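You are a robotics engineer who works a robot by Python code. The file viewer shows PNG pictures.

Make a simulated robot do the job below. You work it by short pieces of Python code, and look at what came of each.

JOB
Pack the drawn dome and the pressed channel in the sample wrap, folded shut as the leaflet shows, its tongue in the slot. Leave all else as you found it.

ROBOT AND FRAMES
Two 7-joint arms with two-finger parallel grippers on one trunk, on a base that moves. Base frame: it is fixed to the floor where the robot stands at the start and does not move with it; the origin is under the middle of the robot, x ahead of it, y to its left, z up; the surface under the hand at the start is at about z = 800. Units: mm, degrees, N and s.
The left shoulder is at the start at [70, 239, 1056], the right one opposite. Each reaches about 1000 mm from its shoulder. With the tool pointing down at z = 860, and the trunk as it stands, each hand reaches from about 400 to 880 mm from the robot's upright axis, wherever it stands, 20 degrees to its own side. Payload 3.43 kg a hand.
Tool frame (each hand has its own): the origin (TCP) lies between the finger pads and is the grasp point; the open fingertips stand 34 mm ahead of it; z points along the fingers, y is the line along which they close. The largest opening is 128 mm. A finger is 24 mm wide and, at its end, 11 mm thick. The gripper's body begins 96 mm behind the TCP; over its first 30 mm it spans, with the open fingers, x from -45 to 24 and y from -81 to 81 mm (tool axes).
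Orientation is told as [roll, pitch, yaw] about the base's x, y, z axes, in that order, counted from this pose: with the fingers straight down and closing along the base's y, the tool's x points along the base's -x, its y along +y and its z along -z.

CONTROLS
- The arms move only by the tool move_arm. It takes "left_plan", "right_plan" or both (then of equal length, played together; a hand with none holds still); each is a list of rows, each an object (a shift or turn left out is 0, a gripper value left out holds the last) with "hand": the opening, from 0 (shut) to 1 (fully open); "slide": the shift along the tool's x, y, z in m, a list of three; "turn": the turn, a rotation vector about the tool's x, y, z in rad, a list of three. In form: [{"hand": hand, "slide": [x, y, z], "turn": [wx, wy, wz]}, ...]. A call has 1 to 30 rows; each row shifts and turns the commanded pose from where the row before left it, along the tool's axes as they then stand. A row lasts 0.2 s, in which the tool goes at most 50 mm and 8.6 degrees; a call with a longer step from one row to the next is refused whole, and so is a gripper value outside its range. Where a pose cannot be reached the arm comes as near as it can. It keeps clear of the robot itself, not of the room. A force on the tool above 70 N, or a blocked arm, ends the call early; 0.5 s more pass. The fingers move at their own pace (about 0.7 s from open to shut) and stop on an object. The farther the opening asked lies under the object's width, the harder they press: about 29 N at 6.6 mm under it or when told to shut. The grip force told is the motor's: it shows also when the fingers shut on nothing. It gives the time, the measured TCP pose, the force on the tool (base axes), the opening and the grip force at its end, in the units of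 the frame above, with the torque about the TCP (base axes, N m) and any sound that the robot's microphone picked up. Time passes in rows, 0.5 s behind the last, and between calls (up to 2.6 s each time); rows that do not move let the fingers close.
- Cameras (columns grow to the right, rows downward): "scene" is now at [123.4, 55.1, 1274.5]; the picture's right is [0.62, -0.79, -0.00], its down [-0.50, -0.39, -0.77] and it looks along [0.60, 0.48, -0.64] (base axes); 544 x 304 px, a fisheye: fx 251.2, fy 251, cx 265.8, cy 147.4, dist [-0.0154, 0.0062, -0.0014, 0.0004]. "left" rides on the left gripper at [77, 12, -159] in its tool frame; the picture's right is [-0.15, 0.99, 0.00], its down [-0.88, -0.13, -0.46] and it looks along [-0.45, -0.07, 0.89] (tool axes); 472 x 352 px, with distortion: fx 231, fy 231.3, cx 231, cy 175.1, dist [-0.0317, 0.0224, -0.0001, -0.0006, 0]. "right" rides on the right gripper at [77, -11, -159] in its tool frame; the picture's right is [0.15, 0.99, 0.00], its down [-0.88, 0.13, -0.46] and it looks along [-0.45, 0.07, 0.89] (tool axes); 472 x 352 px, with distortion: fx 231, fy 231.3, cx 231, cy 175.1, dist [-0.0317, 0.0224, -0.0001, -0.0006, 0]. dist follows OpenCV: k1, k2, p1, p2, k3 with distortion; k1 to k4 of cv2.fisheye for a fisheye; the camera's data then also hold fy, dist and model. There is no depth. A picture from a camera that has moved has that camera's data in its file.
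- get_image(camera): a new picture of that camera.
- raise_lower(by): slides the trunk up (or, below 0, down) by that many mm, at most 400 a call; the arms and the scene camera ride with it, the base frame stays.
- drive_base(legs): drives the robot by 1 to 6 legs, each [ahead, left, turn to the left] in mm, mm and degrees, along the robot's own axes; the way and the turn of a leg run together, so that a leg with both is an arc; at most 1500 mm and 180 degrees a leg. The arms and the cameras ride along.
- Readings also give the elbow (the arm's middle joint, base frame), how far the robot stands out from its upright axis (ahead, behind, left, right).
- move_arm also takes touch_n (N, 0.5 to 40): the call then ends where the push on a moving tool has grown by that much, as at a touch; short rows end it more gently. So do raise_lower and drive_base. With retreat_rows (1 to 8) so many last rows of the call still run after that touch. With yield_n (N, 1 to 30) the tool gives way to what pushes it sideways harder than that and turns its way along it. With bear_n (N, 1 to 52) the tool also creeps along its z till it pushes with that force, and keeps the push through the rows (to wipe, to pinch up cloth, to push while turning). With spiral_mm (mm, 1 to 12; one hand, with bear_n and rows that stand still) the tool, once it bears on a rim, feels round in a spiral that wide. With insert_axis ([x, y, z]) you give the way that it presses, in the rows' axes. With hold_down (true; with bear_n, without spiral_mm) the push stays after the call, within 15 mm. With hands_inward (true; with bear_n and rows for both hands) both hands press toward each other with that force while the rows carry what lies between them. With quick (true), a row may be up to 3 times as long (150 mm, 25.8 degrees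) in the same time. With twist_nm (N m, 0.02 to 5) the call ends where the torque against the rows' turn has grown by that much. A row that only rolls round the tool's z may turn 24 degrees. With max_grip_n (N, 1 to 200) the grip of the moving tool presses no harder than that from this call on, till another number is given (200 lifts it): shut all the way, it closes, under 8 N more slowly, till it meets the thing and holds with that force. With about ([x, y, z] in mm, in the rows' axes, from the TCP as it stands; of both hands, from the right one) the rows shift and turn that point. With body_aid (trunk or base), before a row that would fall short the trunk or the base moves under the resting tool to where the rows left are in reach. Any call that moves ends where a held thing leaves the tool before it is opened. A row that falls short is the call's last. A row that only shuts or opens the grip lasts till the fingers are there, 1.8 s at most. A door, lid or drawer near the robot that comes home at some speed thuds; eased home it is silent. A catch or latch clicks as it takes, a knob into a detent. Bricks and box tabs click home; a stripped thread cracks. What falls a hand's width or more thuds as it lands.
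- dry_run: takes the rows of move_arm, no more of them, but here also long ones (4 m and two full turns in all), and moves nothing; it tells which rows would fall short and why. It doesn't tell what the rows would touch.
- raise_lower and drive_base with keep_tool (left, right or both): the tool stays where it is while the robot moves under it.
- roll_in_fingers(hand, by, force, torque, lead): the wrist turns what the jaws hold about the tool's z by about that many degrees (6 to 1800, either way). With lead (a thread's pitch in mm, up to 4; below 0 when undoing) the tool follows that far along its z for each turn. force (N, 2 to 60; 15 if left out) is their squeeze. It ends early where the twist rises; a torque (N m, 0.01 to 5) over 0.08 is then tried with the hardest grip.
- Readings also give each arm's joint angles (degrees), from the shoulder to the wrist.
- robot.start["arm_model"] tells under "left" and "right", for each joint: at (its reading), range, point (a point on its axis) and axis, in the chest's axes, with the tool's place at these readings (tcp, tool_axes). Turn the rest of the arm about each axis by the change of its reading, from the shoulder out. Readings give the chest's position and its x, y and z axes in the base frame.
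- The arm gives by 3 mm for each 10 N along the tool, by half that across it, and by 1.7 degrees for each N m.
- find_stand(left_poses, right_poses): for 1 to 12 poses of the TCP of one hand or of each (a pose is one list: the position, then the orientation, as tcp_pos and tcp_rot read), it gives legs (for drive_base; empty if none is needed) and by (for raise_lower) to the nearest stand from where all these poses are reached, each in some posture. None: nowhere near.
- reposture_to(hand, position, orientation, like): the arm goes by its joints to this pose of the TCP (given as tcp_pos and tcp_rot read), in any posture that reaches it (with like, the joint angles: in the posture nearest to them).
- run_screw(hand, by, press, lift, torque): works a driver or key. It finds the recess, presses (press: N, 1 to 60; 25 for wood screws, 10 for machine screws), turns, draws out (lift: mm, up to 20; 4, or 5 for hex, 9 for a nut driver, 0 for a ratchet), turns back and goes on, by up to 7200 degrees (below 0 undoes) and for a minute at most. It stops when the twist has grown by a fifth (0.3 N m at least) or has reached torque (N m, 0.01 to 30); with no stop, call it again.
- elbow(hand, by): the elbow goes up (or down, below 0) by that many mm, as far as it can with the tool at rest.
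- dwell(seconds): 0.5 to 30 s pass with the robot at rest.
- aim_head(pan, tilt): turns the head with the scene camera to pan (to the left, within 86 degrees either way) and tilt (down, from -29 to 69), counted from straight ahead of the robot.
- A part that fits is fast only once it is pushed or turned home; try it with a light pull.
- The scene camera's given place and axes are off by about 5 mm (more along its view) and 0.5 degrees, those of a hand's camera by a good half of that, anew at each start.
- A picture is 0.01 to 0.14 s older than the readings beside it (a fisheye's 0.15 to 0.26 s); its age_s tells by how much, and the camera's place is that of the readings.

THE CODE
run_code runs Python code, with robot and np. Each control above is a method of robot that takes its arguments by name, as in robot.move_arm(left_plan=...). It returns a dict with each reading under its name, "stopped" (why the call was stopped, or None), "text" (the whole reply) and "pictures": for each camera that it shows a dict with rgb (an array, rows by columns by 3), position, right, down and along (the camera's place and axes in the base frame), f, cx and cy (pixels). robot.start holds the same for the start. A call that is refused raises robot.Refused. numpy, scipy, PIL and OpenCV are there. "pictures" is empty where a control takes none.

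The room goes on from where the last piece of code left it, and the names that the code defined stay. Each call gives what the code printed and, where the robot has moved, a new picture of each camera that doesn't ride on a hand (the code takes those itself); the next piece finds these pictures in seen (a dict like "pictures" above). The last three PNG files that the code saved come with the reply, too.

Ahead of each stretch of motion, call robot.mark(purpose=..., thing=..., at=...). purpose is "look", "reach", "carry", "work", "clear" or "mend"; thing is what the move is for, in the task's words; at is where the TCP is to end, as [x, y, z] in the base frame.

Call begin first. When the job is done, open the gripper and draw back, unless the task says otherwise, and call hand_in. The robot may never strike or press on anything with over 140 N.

Request:
begin()

```text
The code runs in /workdir/runs/start0.
time: 0.0
left_tcp_pos: [79.8, 691.2, 868.9]
left_tcp_rot: [0.0, 0.1, 0.0]
left_force: [0.3, 0.4, -0.2]
left_wrist_torque: [-0.01, 0.0, 0.0]
left_grip_width: 128.0
left_grasp_force: 0.1
left_joint angles: [98.1, 39.2, 82.1, 118.6, 83.2, 89.6, 21.7]
left_elbow: [377.2, 533.9, 1104.8]
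right_tcp_pos: [635.3, -383.3, 953.1]
right_tcp_rot: [0.0, 0.1, 0.0]
right_force: [-0.3, 0.1, 1.1]
right_wrist_torque: [-0.02, 0.01, -0.01]
right_grip_width: 127.8
right_grasp_force: 0.0
right_joint angles: [94.9, 51.7, -76.3, 89.1, 92.8, -107.5, 38.2]
right_elbow: [358.8, -557.2, 1086.5]
trunk travel left (down, up): [-536.0, 404.0]
robot x, y, heading: [-2.5, 0.4, 0.2]
stands out: [690.0, 299.0, 772.0, 635.0]
chest position: [3.7, 0.7, 1055.9]
chest axes: [[1.0, 0.0, -0.0033], [0.0, 1.0, -0.0005], [0.0033, 0.0005, 1.0]]
head pan, tilt: [38.2, 39.5]
at 0 s; pictures: scene
```

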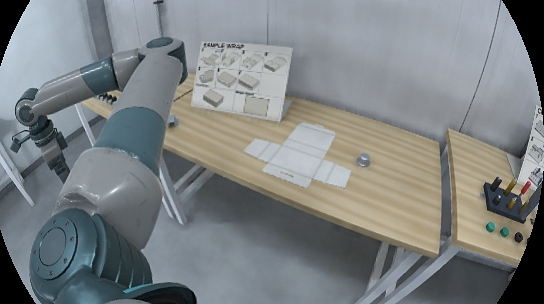

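```python
from PIL import Image
import cv2
print(robot.start.keys())
print(robot.start['text'])
print(robot.start['arm_model'])
def save(img,name,scale=1,box=None):
    im=Image.fromarray(img)
    if box: im=im.crop(box)
    im=im.resize((int(im.width*scale),int(im.height*scale)),Image.LANCZOS); im.save(name)
r=robot.get_image(camera='scene')
print(r.keys()); p=r['pictures']['scene']; print({k:v for k,v in p.items() if k!='rgb'})
save(p['rgb'],'s.png',3)
save(p['rgb'],'l.png',9,(180,30,310,130))
r=robot.get_image(camera='right');save(r['pictures']['right']['rgb'],'r.png',2)
```

```text
dict_keys(['stopped', 'text', 'time', 'left_tcp_pos', 'left_tcp_rot', 'left_force', 'left_wrist_torque', 'left_grip_width', 'left_grasp_force', 'left_joint angles', 'left_elbow', 'right_tcp_pos', 'right_tcp_rot', 'right_force', 'right_wrist_torque', 'right_grip_width', 'right_grasp_force', 'right_joint angles', 'right_elbow', 'trunk travel left (down, up)', 'robot x, y, heading', 'stands out', 'chest position', 'chest axes', 'head pan, tilt', 'pictures', 'arm_model'])
time: 0.0
left_tcp_pos: [79.8, 691.2, 868.9]
left_tcp_rot: [0.0, 0.1, 0.0]
left_force: [0.3, 0.4, -0.2]
left_wrist_torque: [-0.01, 0.0, 0.0]
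left_grip_width: 128.0
left_grasp_force: 0.1
left_joint angles: [98.1, 39.2, 82.1, 118.6, 83.2, 89.6, 21.7]
left_elbow: [377.2, 533.9, 1104.8]
right_tcp_pos: [635.3, -383.3, 953.1]
right_tcp_rot: [0.0, 0.1, 0.0]
right_force: [-0.3, 0.1, 1.1]
right_wrist_torque: [-0.02, 0.01, -0.01]
right_grip_width: 127.8
right_grasp_force: 0.0
right_joint angles: [94.9, 51.7, -76.3, 89.1, 92.8, -107.5, 38.2]
right_elbow: [358.8, -557.2, 1086.5]
trunk travel left (down, up): [-536.0, 404.0]
robot x, y, heading: [-2.5, 0.4, 0.2]
stands out: [690.0, 299.0, 772.0, 635.0]
chest position: [3.7, 0.7, 1055.9]
chest axes: [[1.0, 0.0, -0.0033], [0.0, 1.0, -0.0005], [0.0033, 0.0005, 1.0]]
head pan, tilt: [38.2, 39.5]
{'left': {'at': [98.08, 39.24, 82.05, 118.62, 83.22, 89.58, 21.73], 'range': [[-66.0, 170.0], [-23.0, 147.0], [-147.0, 147.0], [2.0, 144.0], [-164.0, 164.0], [-115.0, 115.0], [-172.0, 172.0]], 'point': [[66.5, 162.8, 0.7], [66.5, 238.9, 0.7], [165.0, 320.2, 15.1], [373.9, 534.9, 50.1], [285.8, 604.9, 52.7], [73.2, 689.7, 49.9], [73.5, 689.7, -5.1]], 'axis': [[0.0, -1.0, -0.0005], [-0.1439, -0.0005, 0.9896], [-0.7664, -0.6326, -0.1117], [-0.0559, -0.1076, 0.9926], [0.9289, -0.3702, 0.0122], [-0.3702, -0.9289, -0.0025], [-0.0055, -0.0005, 1.0]], 'slides': [False, False, False, False, False, False, False], 'tcp': [74.5, 689.8, -186.1], 'tool_axes': [[-1.0, 0.0, -0.0055], [0.0, 1.0, 0.0005], [0.0055, 0.0005, -1.0]]}, 'right': {'at': [94.9, 51.71, -76.3, 89.14, 92.84, -107.46, 38.23], 'range': [[-66.0, 170.0], [-23.0, 147.0], [-147.0, 147.0], [2.0, 144.0], [-164.0, 164.0], [-115.0, 115.0], [-172.0, 172.0]], 'point': [[66.5, -163.8, 0.5], [66.5, -240.0, 0.5], [145.8, -340.9, 7.5], [355.0, -556.6, 33.8], [455.3, -519.0, 68.2], [626.5, -383.9, 137.9], [626.8, -383.9, 82.9]], 'axis': [[0.0, -1.0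, -0.0005], [0.0888, 0.0005, -0.9961], [0.6172, -0.7849, 0.0546], [-0.2714, -0.1472, 0.9512], [0.7478, 0.5899, 0.3046], [0.6186, -0.7857, 0.0029], [0.0055, 0.0007, -1.0]], 'slides': [False, False, False, False, False, False, False], 'tcp': [627.8, -383.8, -98.1], 'tool_axes': [[-1.0, 0.0002, -0.0055], [0.0002, 1.0, 0.0007], [0.0055, 0.0007, -1.0]]}}
dict_keys(['stopped', 'text', 'taken', 'pictures'])
{'position': array([ 123.4,   55.1, 1274.5]), 'right': array([ 0.619 , -0.7854, -0.0016]), 'down': array([-0.5021, -0.3941, -0.7698]), 'along': array([ 0.6039,  0.4773, -0.6383]), 'f': 251.2, 'cx': 265.8, 'cy': 147.4, 'fy': 251.0, 'dist': array([-0.0154,  0.0062, -0.0014,  0.0004]), 'model': 'fisheye', 'age_s': 0.207}
at 0 s; pictures: s.png, l.png, r.png
```

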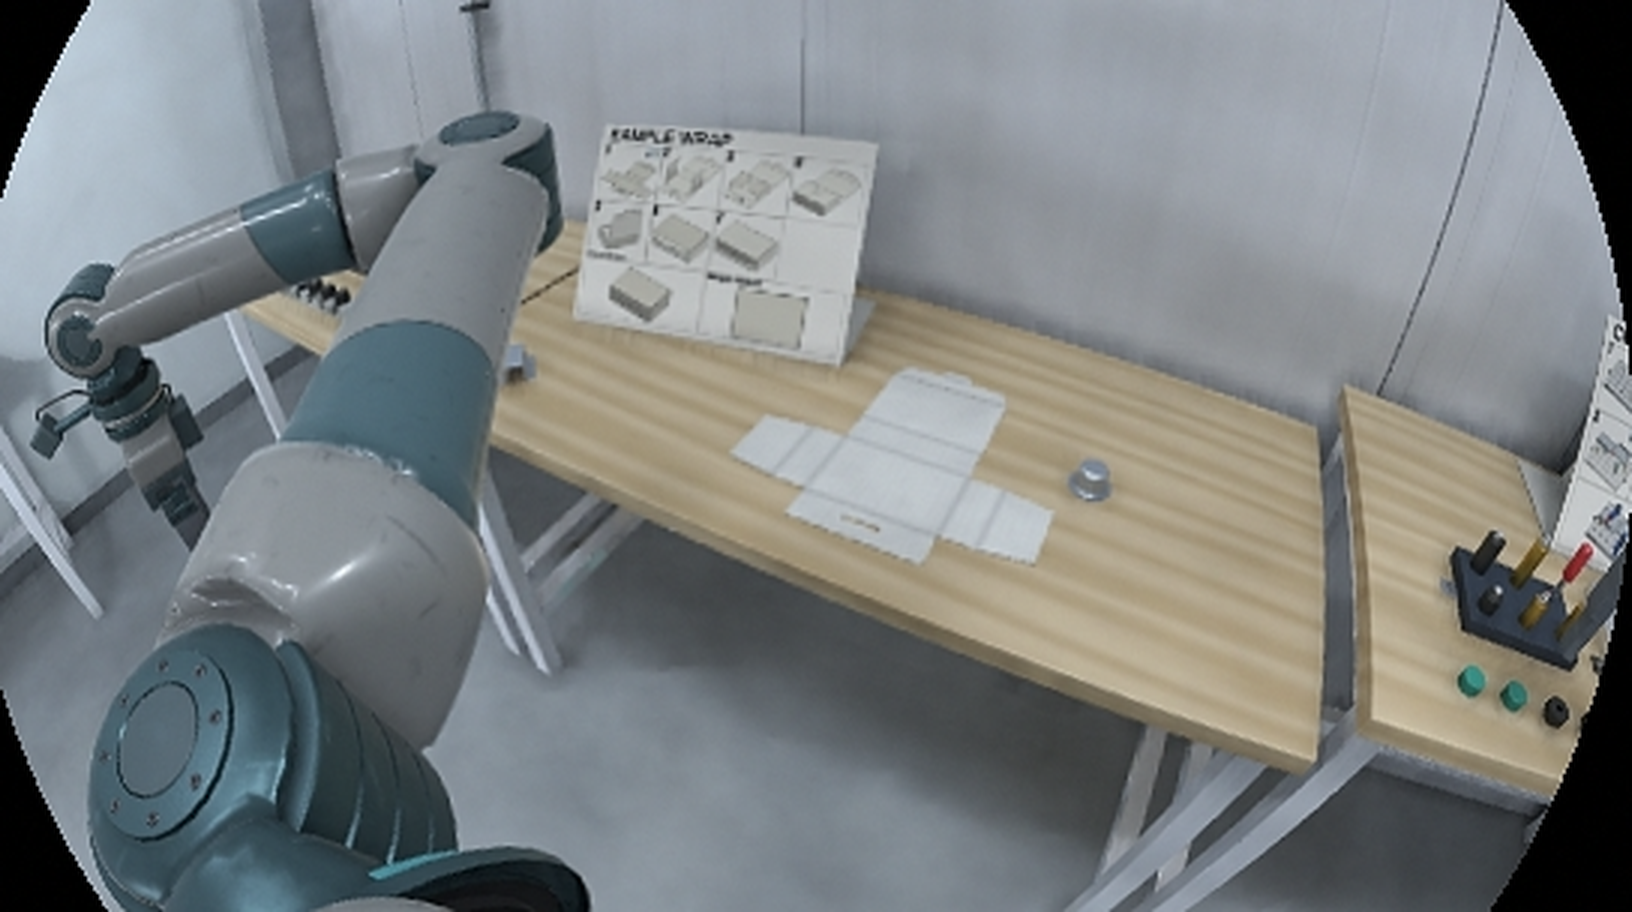

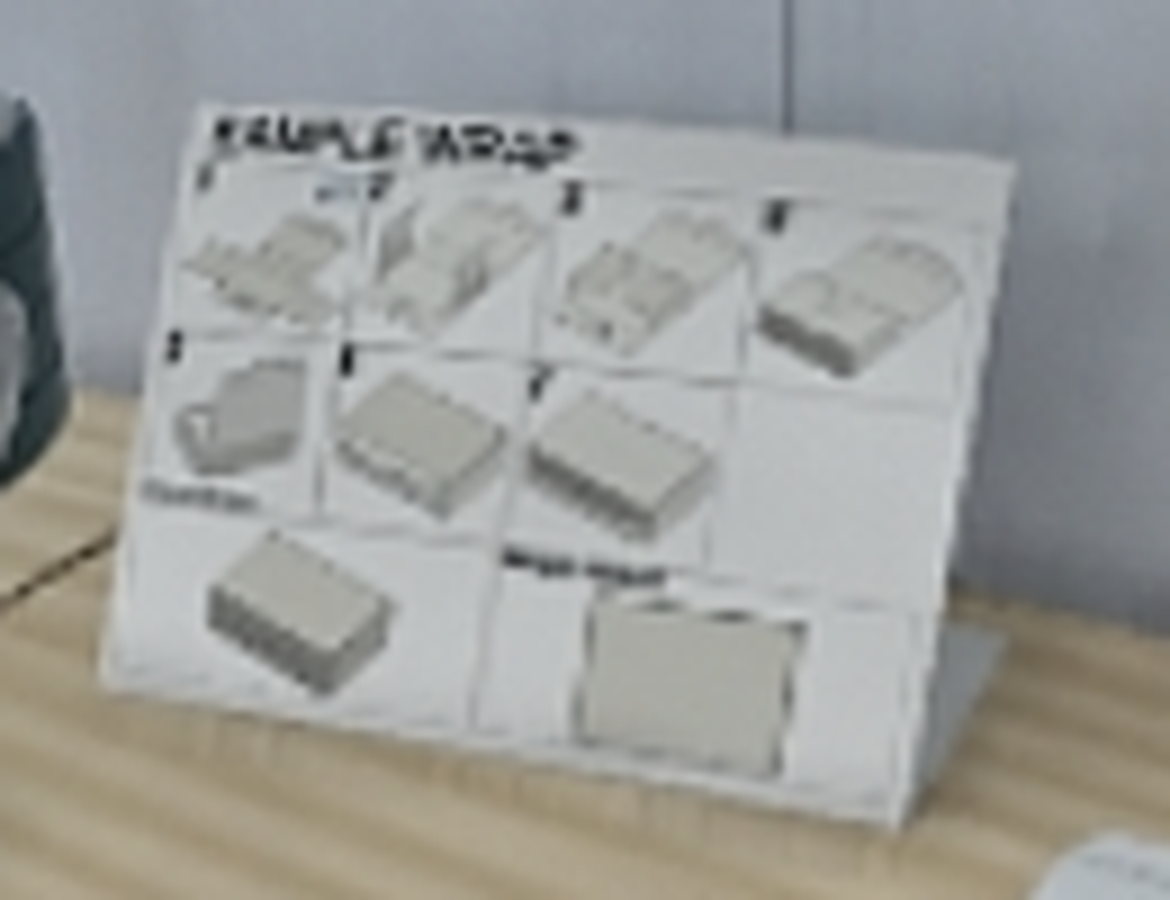

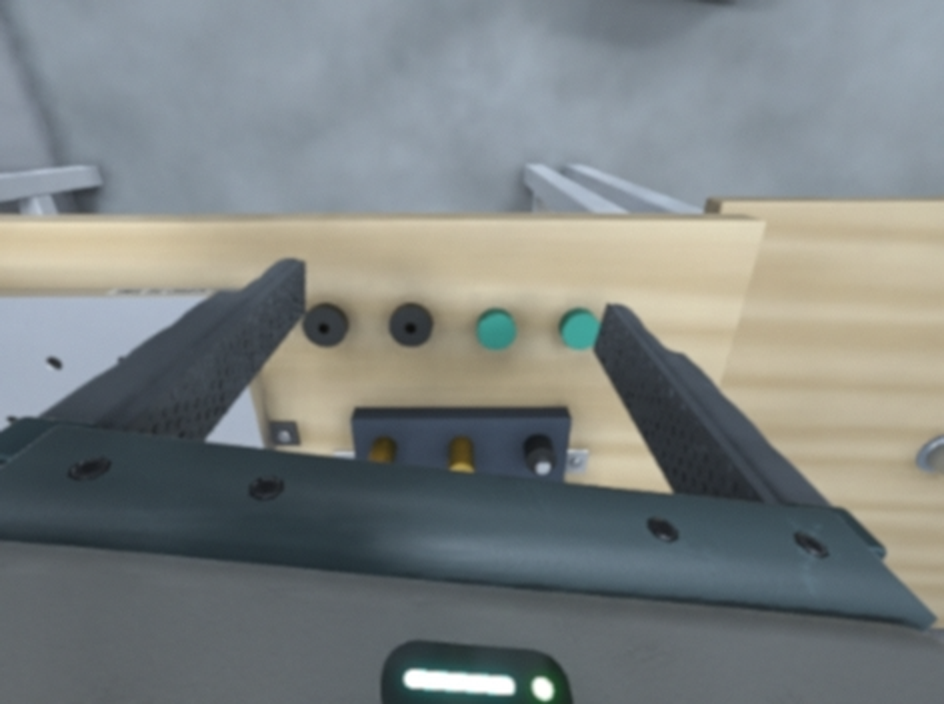

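```python
from scipy.spatial.transform import Rotation as Rot
from PIL import ImageDraw
np.set_printoptions(precision=2,suppress=True,linewidth=150)
def Kmat(p): return np.array([[p['f'],0,p['cx']],[0,p.get('fy',p['f']),p['cy']],[0,0,1.]])
def Rcam(p):
    R=np.array([p['right'],p['down'],p['along']],float)
    return R
def proj(p,P):
    P=np.asarray(P,float).reshape(-1,3)
    c=(P-p['position'])@Rcam(p).T
    d=np.array(p['dist'],float)
    if p.get('model')=='fisheye':
        r=np.hypot(c[:,0],c[:,1]); th=np.arctan2(r,c[:,2])
        td=th*(1+d[0]*th**2+d[1]*th**4+d[2]*th**6+d[3]*th**8)
        s=td/np.maximum(r,1e-9); x=c[:,0]*s;y=c[:,1]*s
    else:
        x=c[:,0]/c[:,2];y=c[:,1]/c[:,2];r2=x*x+y*y
        k=1+d[0]*r2+d[1]*r2**2+d[4]*r2**3
        x,y=x*k+2*d[2]*x*y+d[3]*(r2+2*x*x), y*k+d[2]*(r2+2*y*y)+2*d[3]*x*y
        x=np.where(c[:,2]>1,x,1e3)
    return np.stack([x*p['f']+p['cx'],y*p.get('fy',p['f'])+p['cy']],1)
def ray(p,uv):
    uv=np.asarray(uv,float).reshape(-1,1,2)
    d=np.array(p['dist'],float)
    if p.get('model')=='fisheye': n=cv2.fisheye.undistortPoints(uv,Kmat(p),d)
    else: n=cv2.undistortPoints(uv,Kmat(p),d)
    n=n.reshape(-1,2); v=np.c_[n,np.ones(len(n))]@Rcam(p)
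    return v/np.linalg.norm(v,axis=1,keepdims=True)
def onz(p,uv,z=800):
    v=ray(p,uv); t=(z-p['position'][2])/v[:,2]
    return p['position']+v*t[:,None]
def avgpic(cam,n=6):
    ps=[robot.get_image(camera=cam)['pictures'][cam] for _ in range(n)]
    p=dict(ps[-1]); p['rgb']=np.mean([q['rgb'].astype(float) for q in ps],0).round().astype(np.uint8); return p
def plane_view(p,O,U,V,w,h,s,name=None):
    # pixel (i,j): O+U*i/s+V*j/s
    ii,jj=np.meshgrid(np.arange(int(w*s)),np.arange(int(h*s)))
    P=np.asarray(O,float)+ii[...,None]/s*np.asarray(U,float)+jj[...,None]/s*np.asarray(V,float)
    uv=proj(p,P).reshape(ii.shape+(2,)).astype(np.float32)
    im=cv2.remap(p['rgb'],uv[...,0],uv[...,1],cv2.INTER_CUBIC)
    if name: Image.fromarray(im).save(name)
    return im
def top(p,x0,x1,y0,y1,z=800,s=2,name='t.png',grid=50,stretch=None):
    im=plane_view(p,[x1,y1,z],[0,-1,0],[-1,0,0],y1-y0,x1-x0,s)
    if stretch: im=np.clip((im.astype(float)-stretch[0])*255/(stretch[1]-stretch[0]),0,255).astype(np.uint8)
    I=Image.fromarray(im); D=ImageDraw.Draw(I)
    if grid:
      for x in range(int(np.ceil(x0/grid))*grid,int(x1)+1,grid):
        D.text((2,(x1-x)*s-5),str(x),fill=(255,0,0))
        for y in range(int(np.ceil(y0/grid))*grid,int(y1)+1,grid):
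            a,b=(y1-y)*s,(x1-x)*s
            D.line([a-3,b,a+3,b],fill=(255,0,0));D.line([a,b-3,a,b+3],fill=(255,0,0))
      for y in range(int(np.ceil(y0/grid))*grid,int(y1)+1,grid): D.text(((y1-y)*s-8,2),str(y),fill=(255,0,0))
    I.save(name); return I
S0=avgpic('scene',8)
top(S0,350,1000,-250,1000,s=1.3)
top(S0,400,850,50,550,s=2.5,name='t2.png')
save(avgpic('left')['rgb'],'lh.png',2)
```

```text
at 0 s; pictures: t.png, t2.png, lh.png
```

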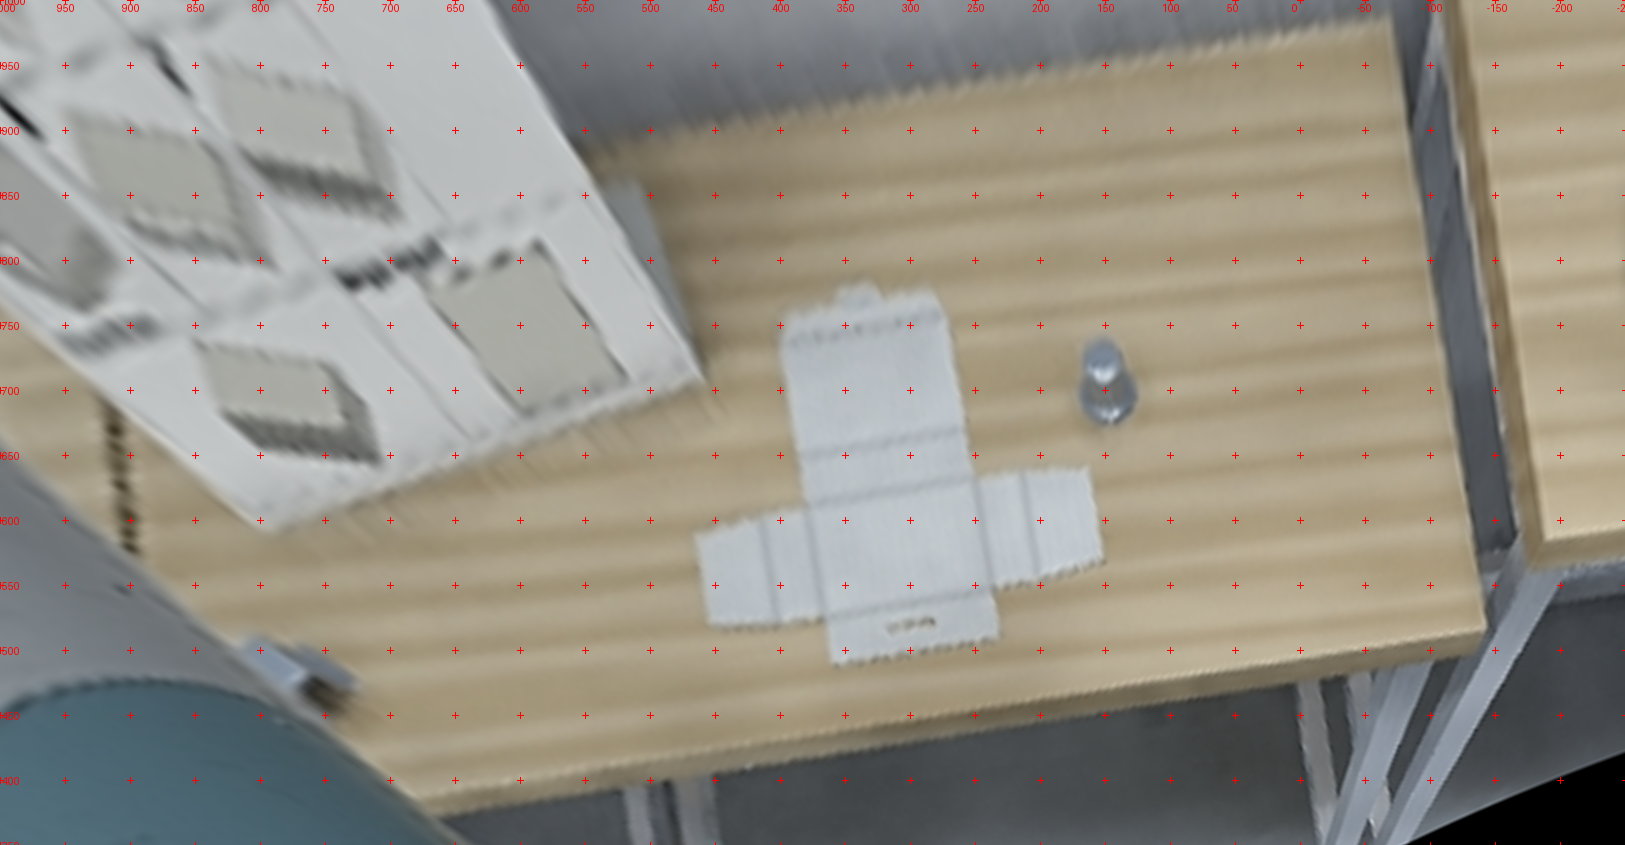

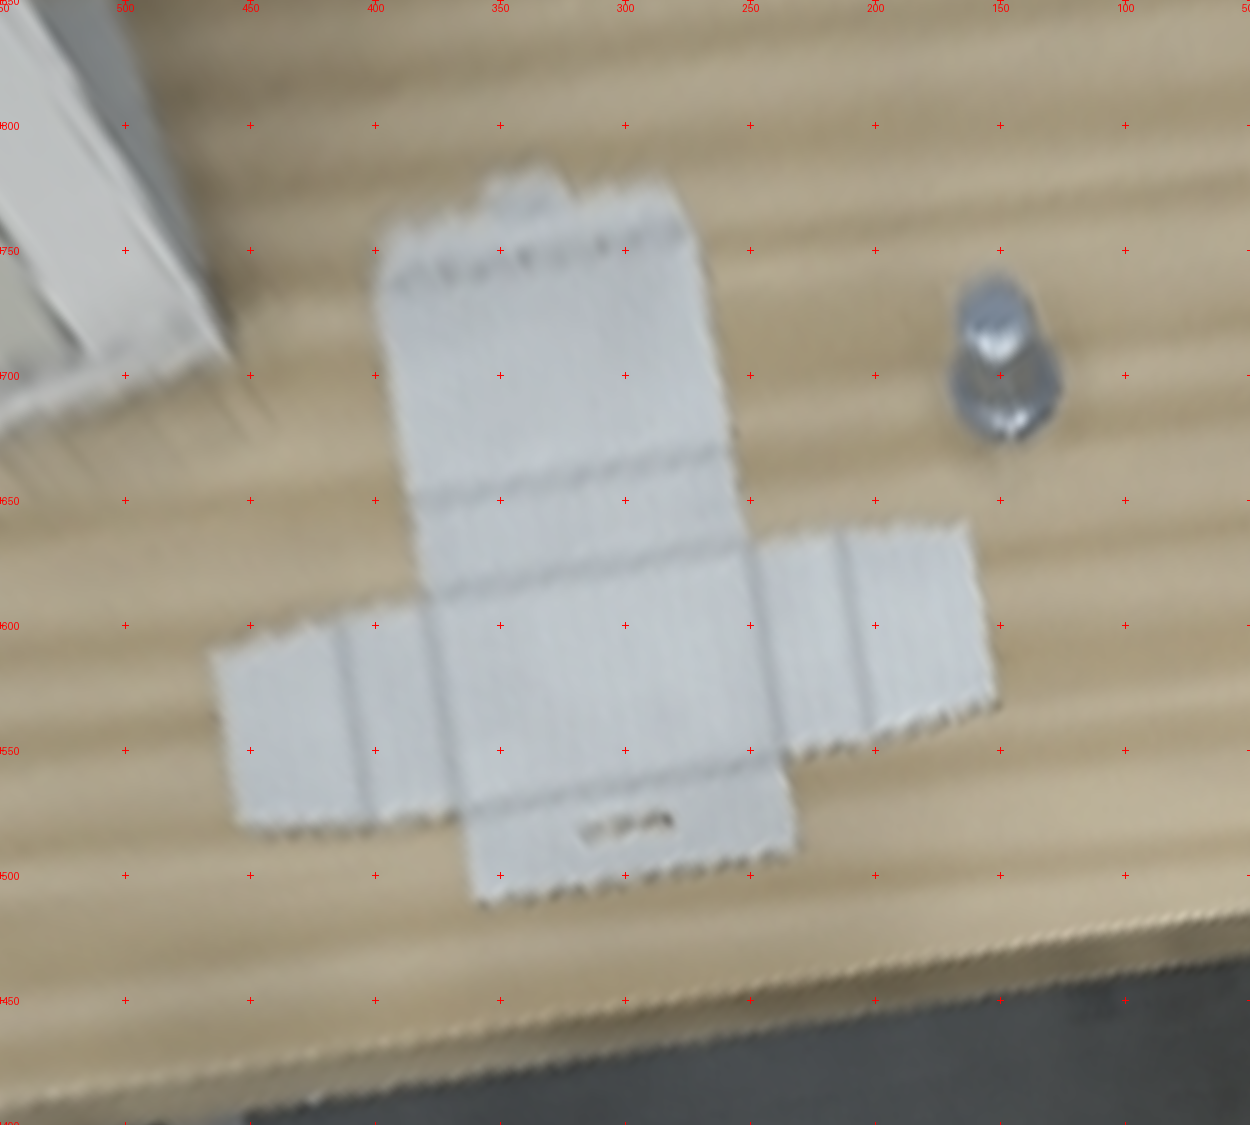

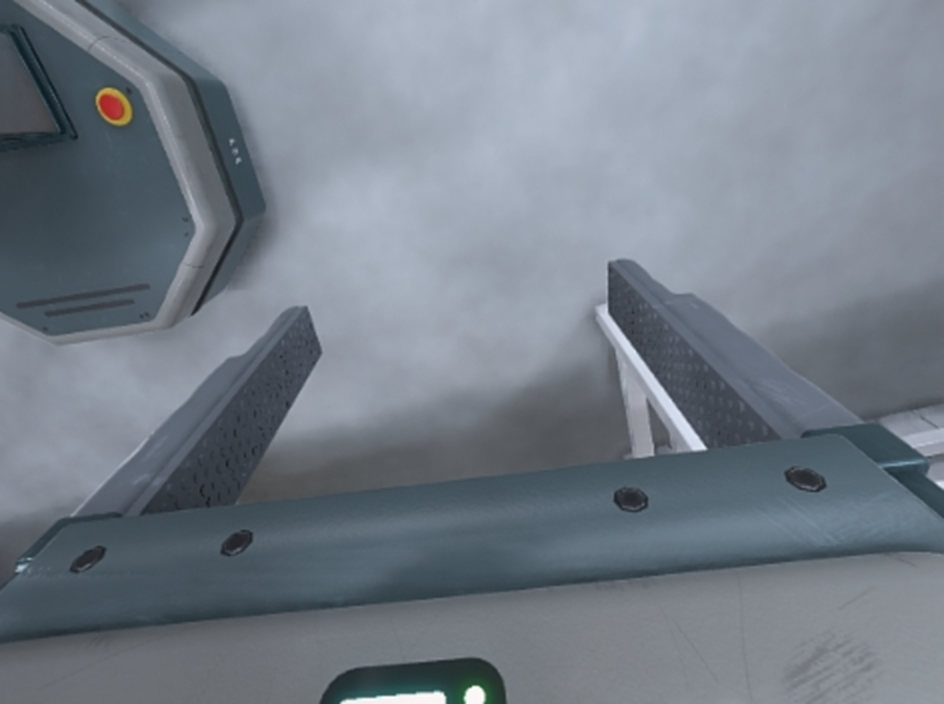

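```python
R0=avgpic('right',4)
def tri(obs):
    A=np.zeros((3,3));b=np.zeros(3);L=[]
    for p,uv in obs:
        v=ray(p,uv)[0];M=np.eye(3)-np.outer(v,v);A+=M;b+=M@p['position'];L.append((M,p['position']))
    X=np.linalg.solve(A,b); return X,[round(float(np.linalg.norm(M@(X-o))),1) for M,o in L]
print('green',tri([(S0,(1471/3-.33,677/3-.33)),(R0,(579/2-.25,328/2-.25))]))
print('black tool',tri([(S0,(1497/3-.33,591/3-.33)),(R0,(543/2-.25,467/2-.25))]))
print('table corner',tri([(S0,(1315/3-.33,757/3-.33)),(R0,(722/2-.25,201/2-.25))]))
print('table2 corner',tri([(S0,(1372/3-.33,718/3-.33)),(R0,(765/2-.25,221/2-.25))]))
save(S0['rgb'],'a.png',8,(430,100,544,260))
save(S0['rgb'],'b.png',10,(235,110,385,200))
save(S0['rgb'],'l.png',10,(160,30,300,135))
```

```text
green (array([ 678.18, -292.81,  812.9 ]), [0.9, 0.9])
black tool (array([ 774.17, -303.29,  848.87]), [2.9, 2.9])
table corner (array([ 586.66, -174.3 ,  721.54]), [1.1, 1.1])
table2 corner (array([ 586.96, -187.44,  801.92]), [2.9, 2.9])
at 0 s; pictures: a.png, b.png, l.png
```

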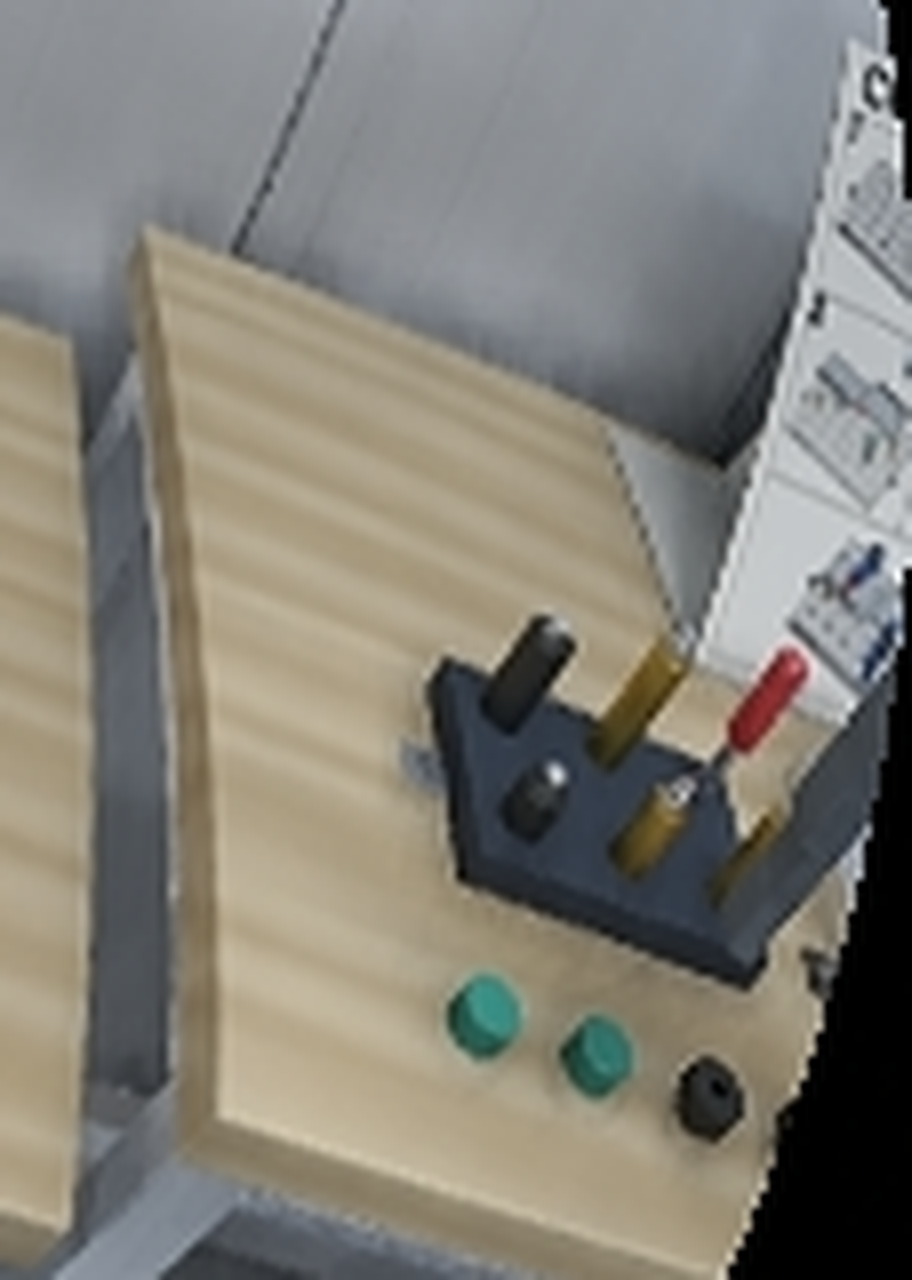

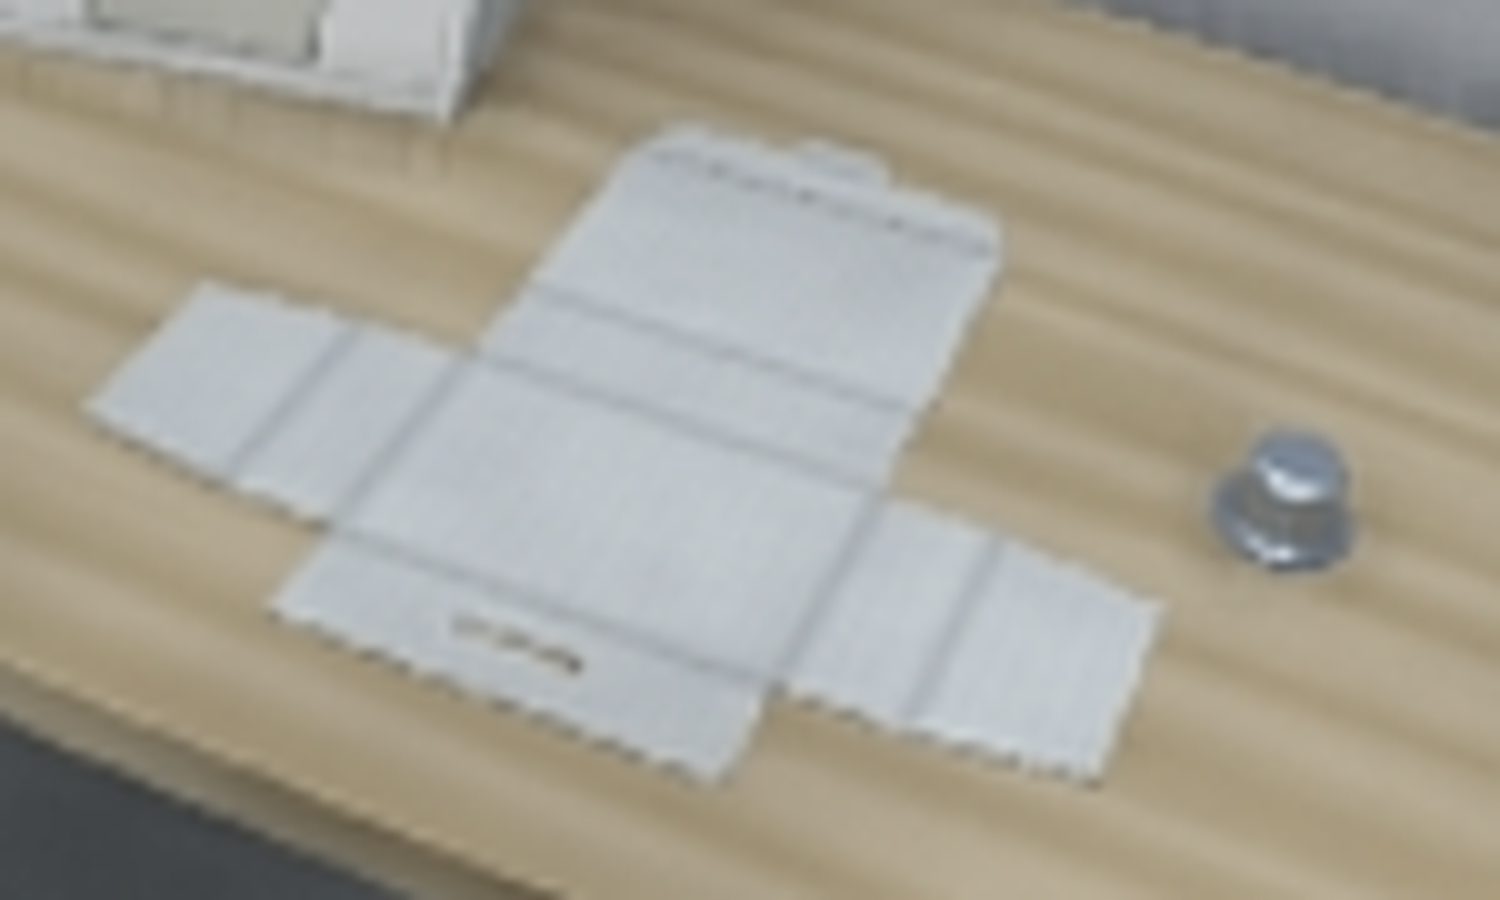

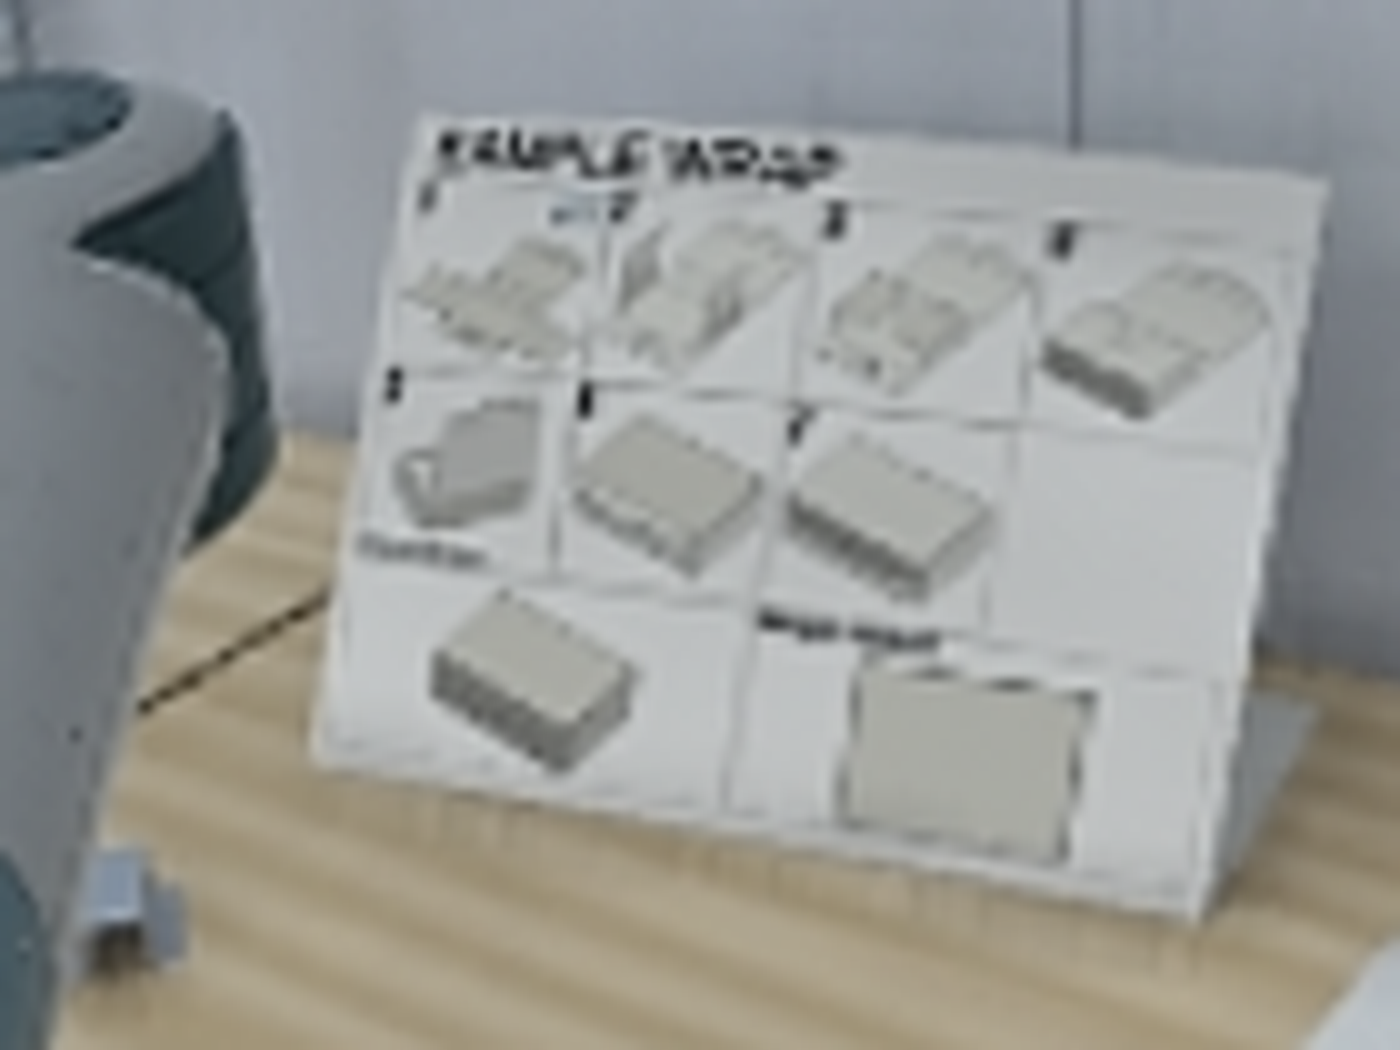

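```python
print(onz(S0,[(33,204),(183,223),(172,217),(102,160),(370,297),(386,295),(362,303)],0))
print(onz(S0,[(80,101),(110,118),(165,142),(438,252),(439,142),(190,106),(280,121),(171,124),(363,162)],721))
L0=avgpic('left',2)
print(onz(L0,[(300,155),(471,208)],0), onz(L0,[(30,171),(95,158),(132,105)],250))
print(onz(R0,[(265,84),(287,84)],0))
top(S0,450,1100,-100,1000,z=721,s=1.4)
```

```text
[[-489.56 2100.42    0.  ]
 [ 441.94  957.44    0.  ]
 [ 421.   1047.56    0.  ]
 [ 305.28 2031.68    0.  ]
 [ 706.28 -172.26    0.  ]
 [ 760.3  -249.97    0.  ]
 [ 654.3  -149.1     0.  ]]
[[ 295.04 1637.56  721.  ]
 [ 357.25 1198.76  721.  ]
 [ 437.6   787.49  721.  ]
 [ 586.   -174.95  721.  ]
 [1134.39  -92.97  721.  ]
 [ 666.06  923.04  721.  ]
 [ 811.17  526.44  721.  ]
 [ 523.96  871.92  721.  ]
 [ 789.74  161.44  721.  ]]
[[ 462.35  968.28    0.  ]
 [ 909.73 1886.25    0.  ]] [[ 266.62 -105.32  250.  ]
 [ 252.34  160.84  250.  ]
 [  91.33  359.58  250.  ]]
[[ 640.79 -226.19    0.  ]
 [ 625.97 -127.56    0.  ]]
at 0 s; pictures: t.png
```

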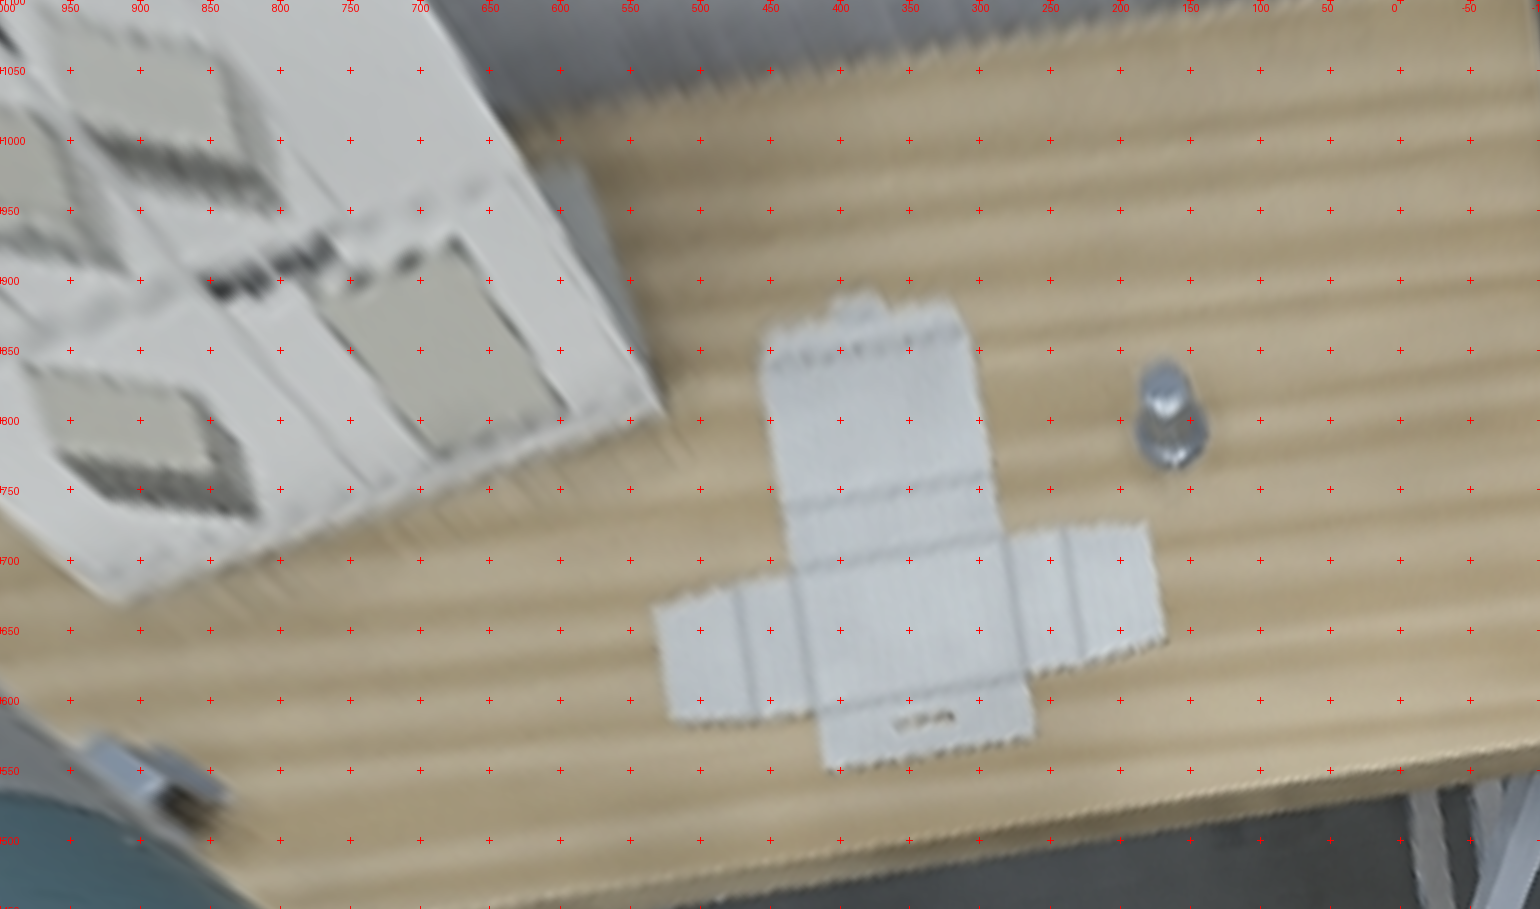

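```python
robot.mark(purpose='reach',thing='the sample wrap (stand before it)',at=[748,-24,953])
r=robot.drive_base(legs=[[83,249,9]])
print(r['text'])
r=robot.aim_head(pan=14,tilt=43)
print(r['text'])
S1=avgpic('scene',8)
save(S1['rgb'],'s.png',3)
top(S1,450,1100,-100,1000,z=721,s=1.4)
```

```text
time: 2.3
left_tcp_pos: [34.5, 949.6, 867.0]
left_tcp_rot: [-0.1, 0.1, 9.1]
left_force: [-0.5, 0.2, 0.1]
left_wrist_torque: [-0.04, -0.02, 0.03]
left_grip_width: 128.0
left_grasp_force: 0.0
left_joint angles: [98.1, 39.2, 82.0, 118.6, 83.2, 89.6, 21.8]
left_elbow: [353.3, 844.8, 1101.0]
right_tcp_pos: [747.8, -23.4, 955.4]
right_tcp_rot: [-0.1, 0.1, 9.0]
right_force: [0.0, -0.1, -0.4]
right_wrist_torque: [-0.05, 0.0, -0.02]
right_grip_width: 127.8
right_grasp_force: 0.1
right_joint angles: [94.9, 51.6, -76.3, 89.1, 92.8, -107.5, 38.2]
right_elbow: [505.6, -241.6, 1090.7]
trunk travel left (down, up): [-536.0, 404.0]
robot x, y, heading: [63.6, 256.5, 8.9]
stands out: [690.0, 299.0, 772.0, 634.0]
chest position: [66.6, 255.9, 1056.1]
chest axes: [[0.9876, 0.1568, -0.0034], [-0.1568, 0.9876, -0.0011], [0.0032, 0.0016, 1.0]]
head pan, tilt: [38.2, 39.5]
time: 3.6
left_tcp_pos: [34.4, 949.4, 868.2]
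left_tcp_rot: [-0.1, 0.1, 9.0]
left_force: [0.4, -0.2, 0.7]
left_wrist_torque: [0.01, 0.02, -0.01]
left_grip_width: 128.0
left_grasp_force: 0.1
left_joint angles: [98.1, 39.2, 82.0, 118.6, 83.2, 89.6, 21.8]
left_elbow: [353.3, 844.8, 1101.0]
right_tcp_pos: [749.1, -26.3, 952.8]
right_tcp_rot: [0.0, 0.1, 9.0]
right_force: [0.1, -0.5, 0.0]
right_wrist_torque: [0.0, 0.01, 0.02]
right_grip_width: 127.8
right_grasp_force: 0.0
right_joint angles: [94.9, 51.7, -76.3, 89.1, 92.8, -107.5, 38.2]
right_elbow: [501.6, -239.1, 1086.8]
trunk travel left (down, up): [-536.0, 404.0]
robot x, y, heading: [63.6, 256.5, 8.9]
stands out: [690.0, 299.0, 772.0, 635.0]
chest position: [66.4, 255.4, 1055.6]
chest axes: [[0.9877, 0.1564, -0.0033], [-0.1564, 0.9877, -0.0005], [0.0032, 0.001, 1.0]]
head pan, tilt: [13.9, 43.0]
at 4 s; pictures: scene, s.png, t.png
```

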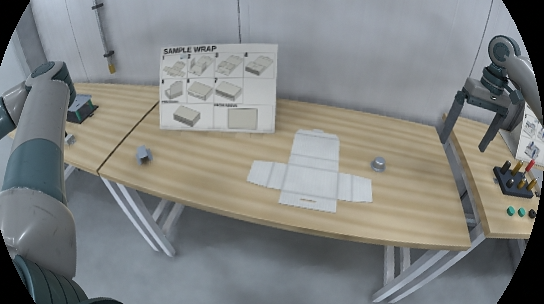

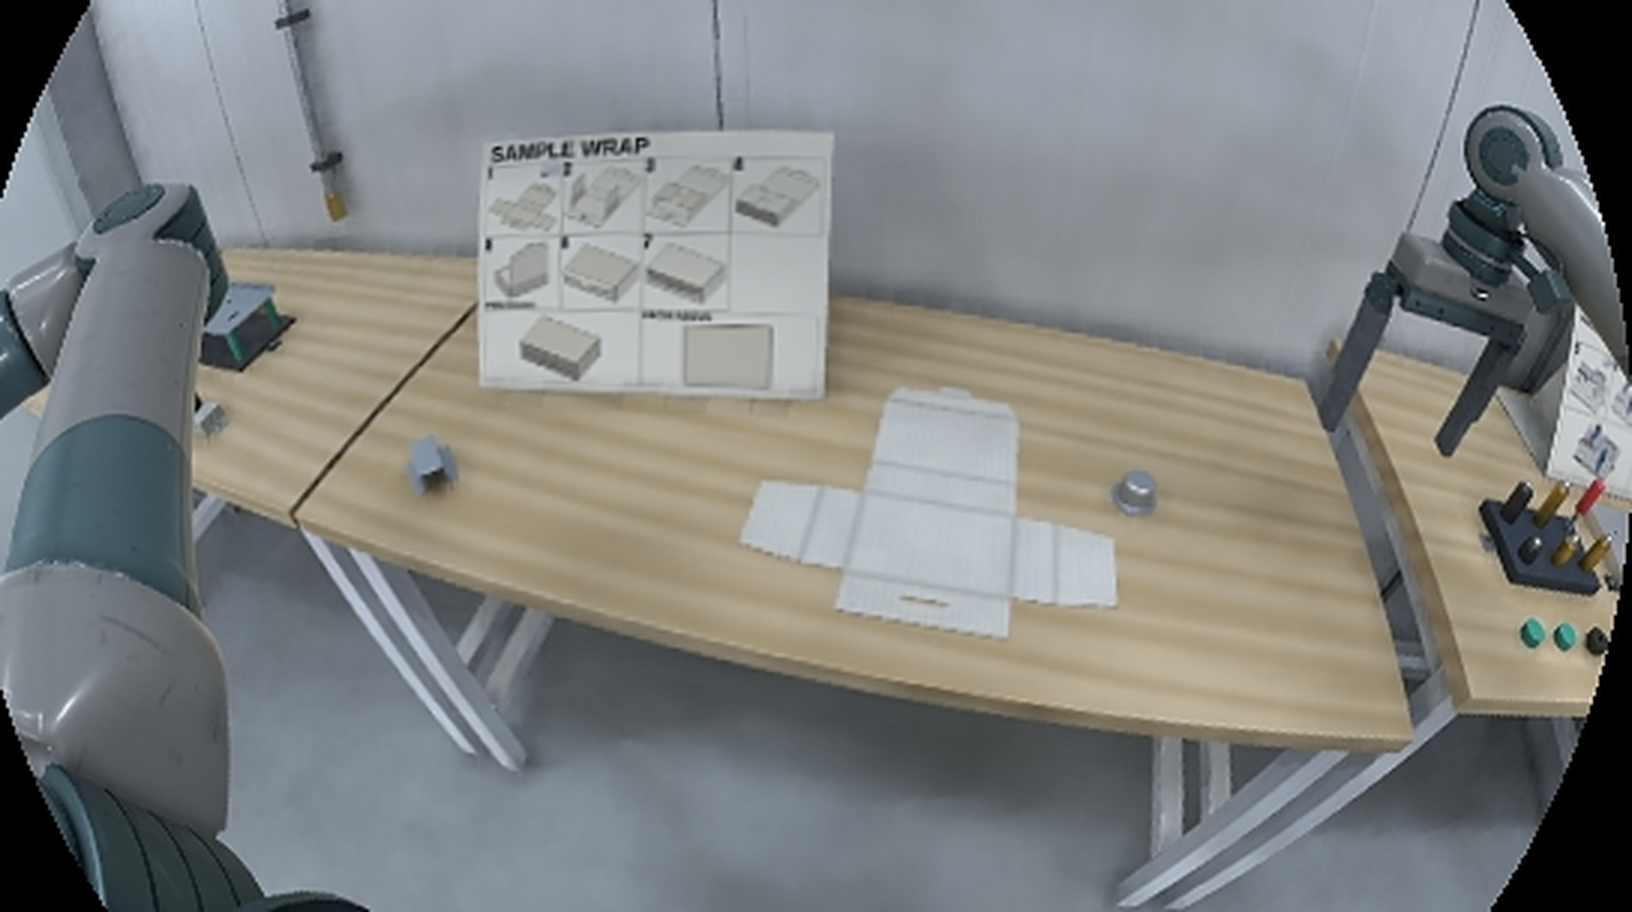

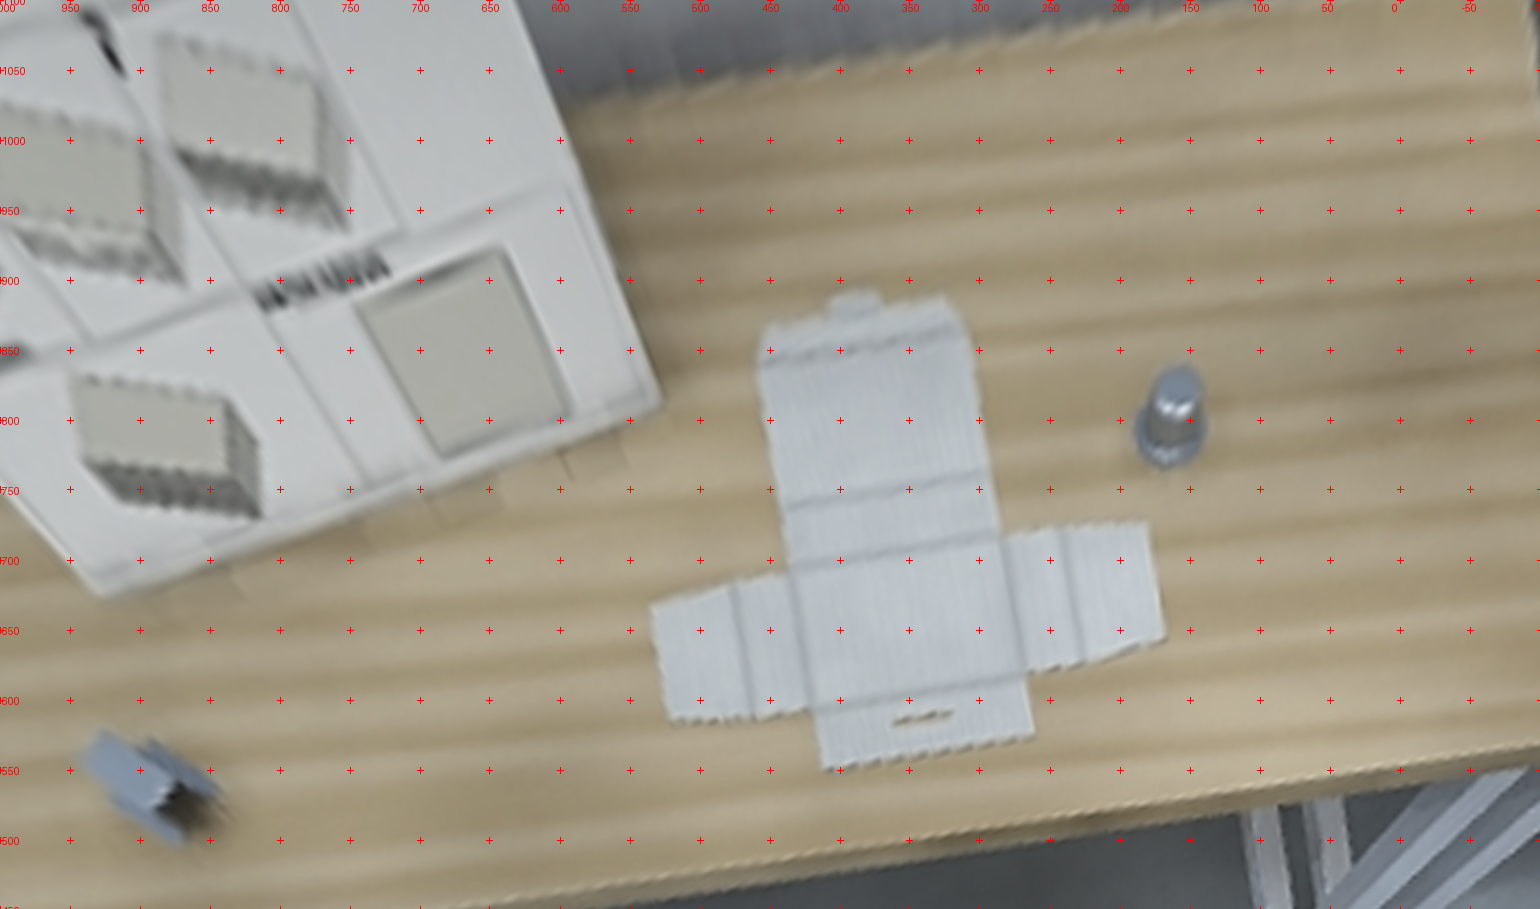

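```python
S1=avgpic('scene',24)
save(S1['rgb'],'l.png',11,(155,38,283,138))
save(S1['rgb'],'b.png',10,(240,120,395,220))
save(S1['rgb'],'c.png',20,(125,135,165,175))
```

```text
at 4 s; pictures: l.png, b.png, c.png
```

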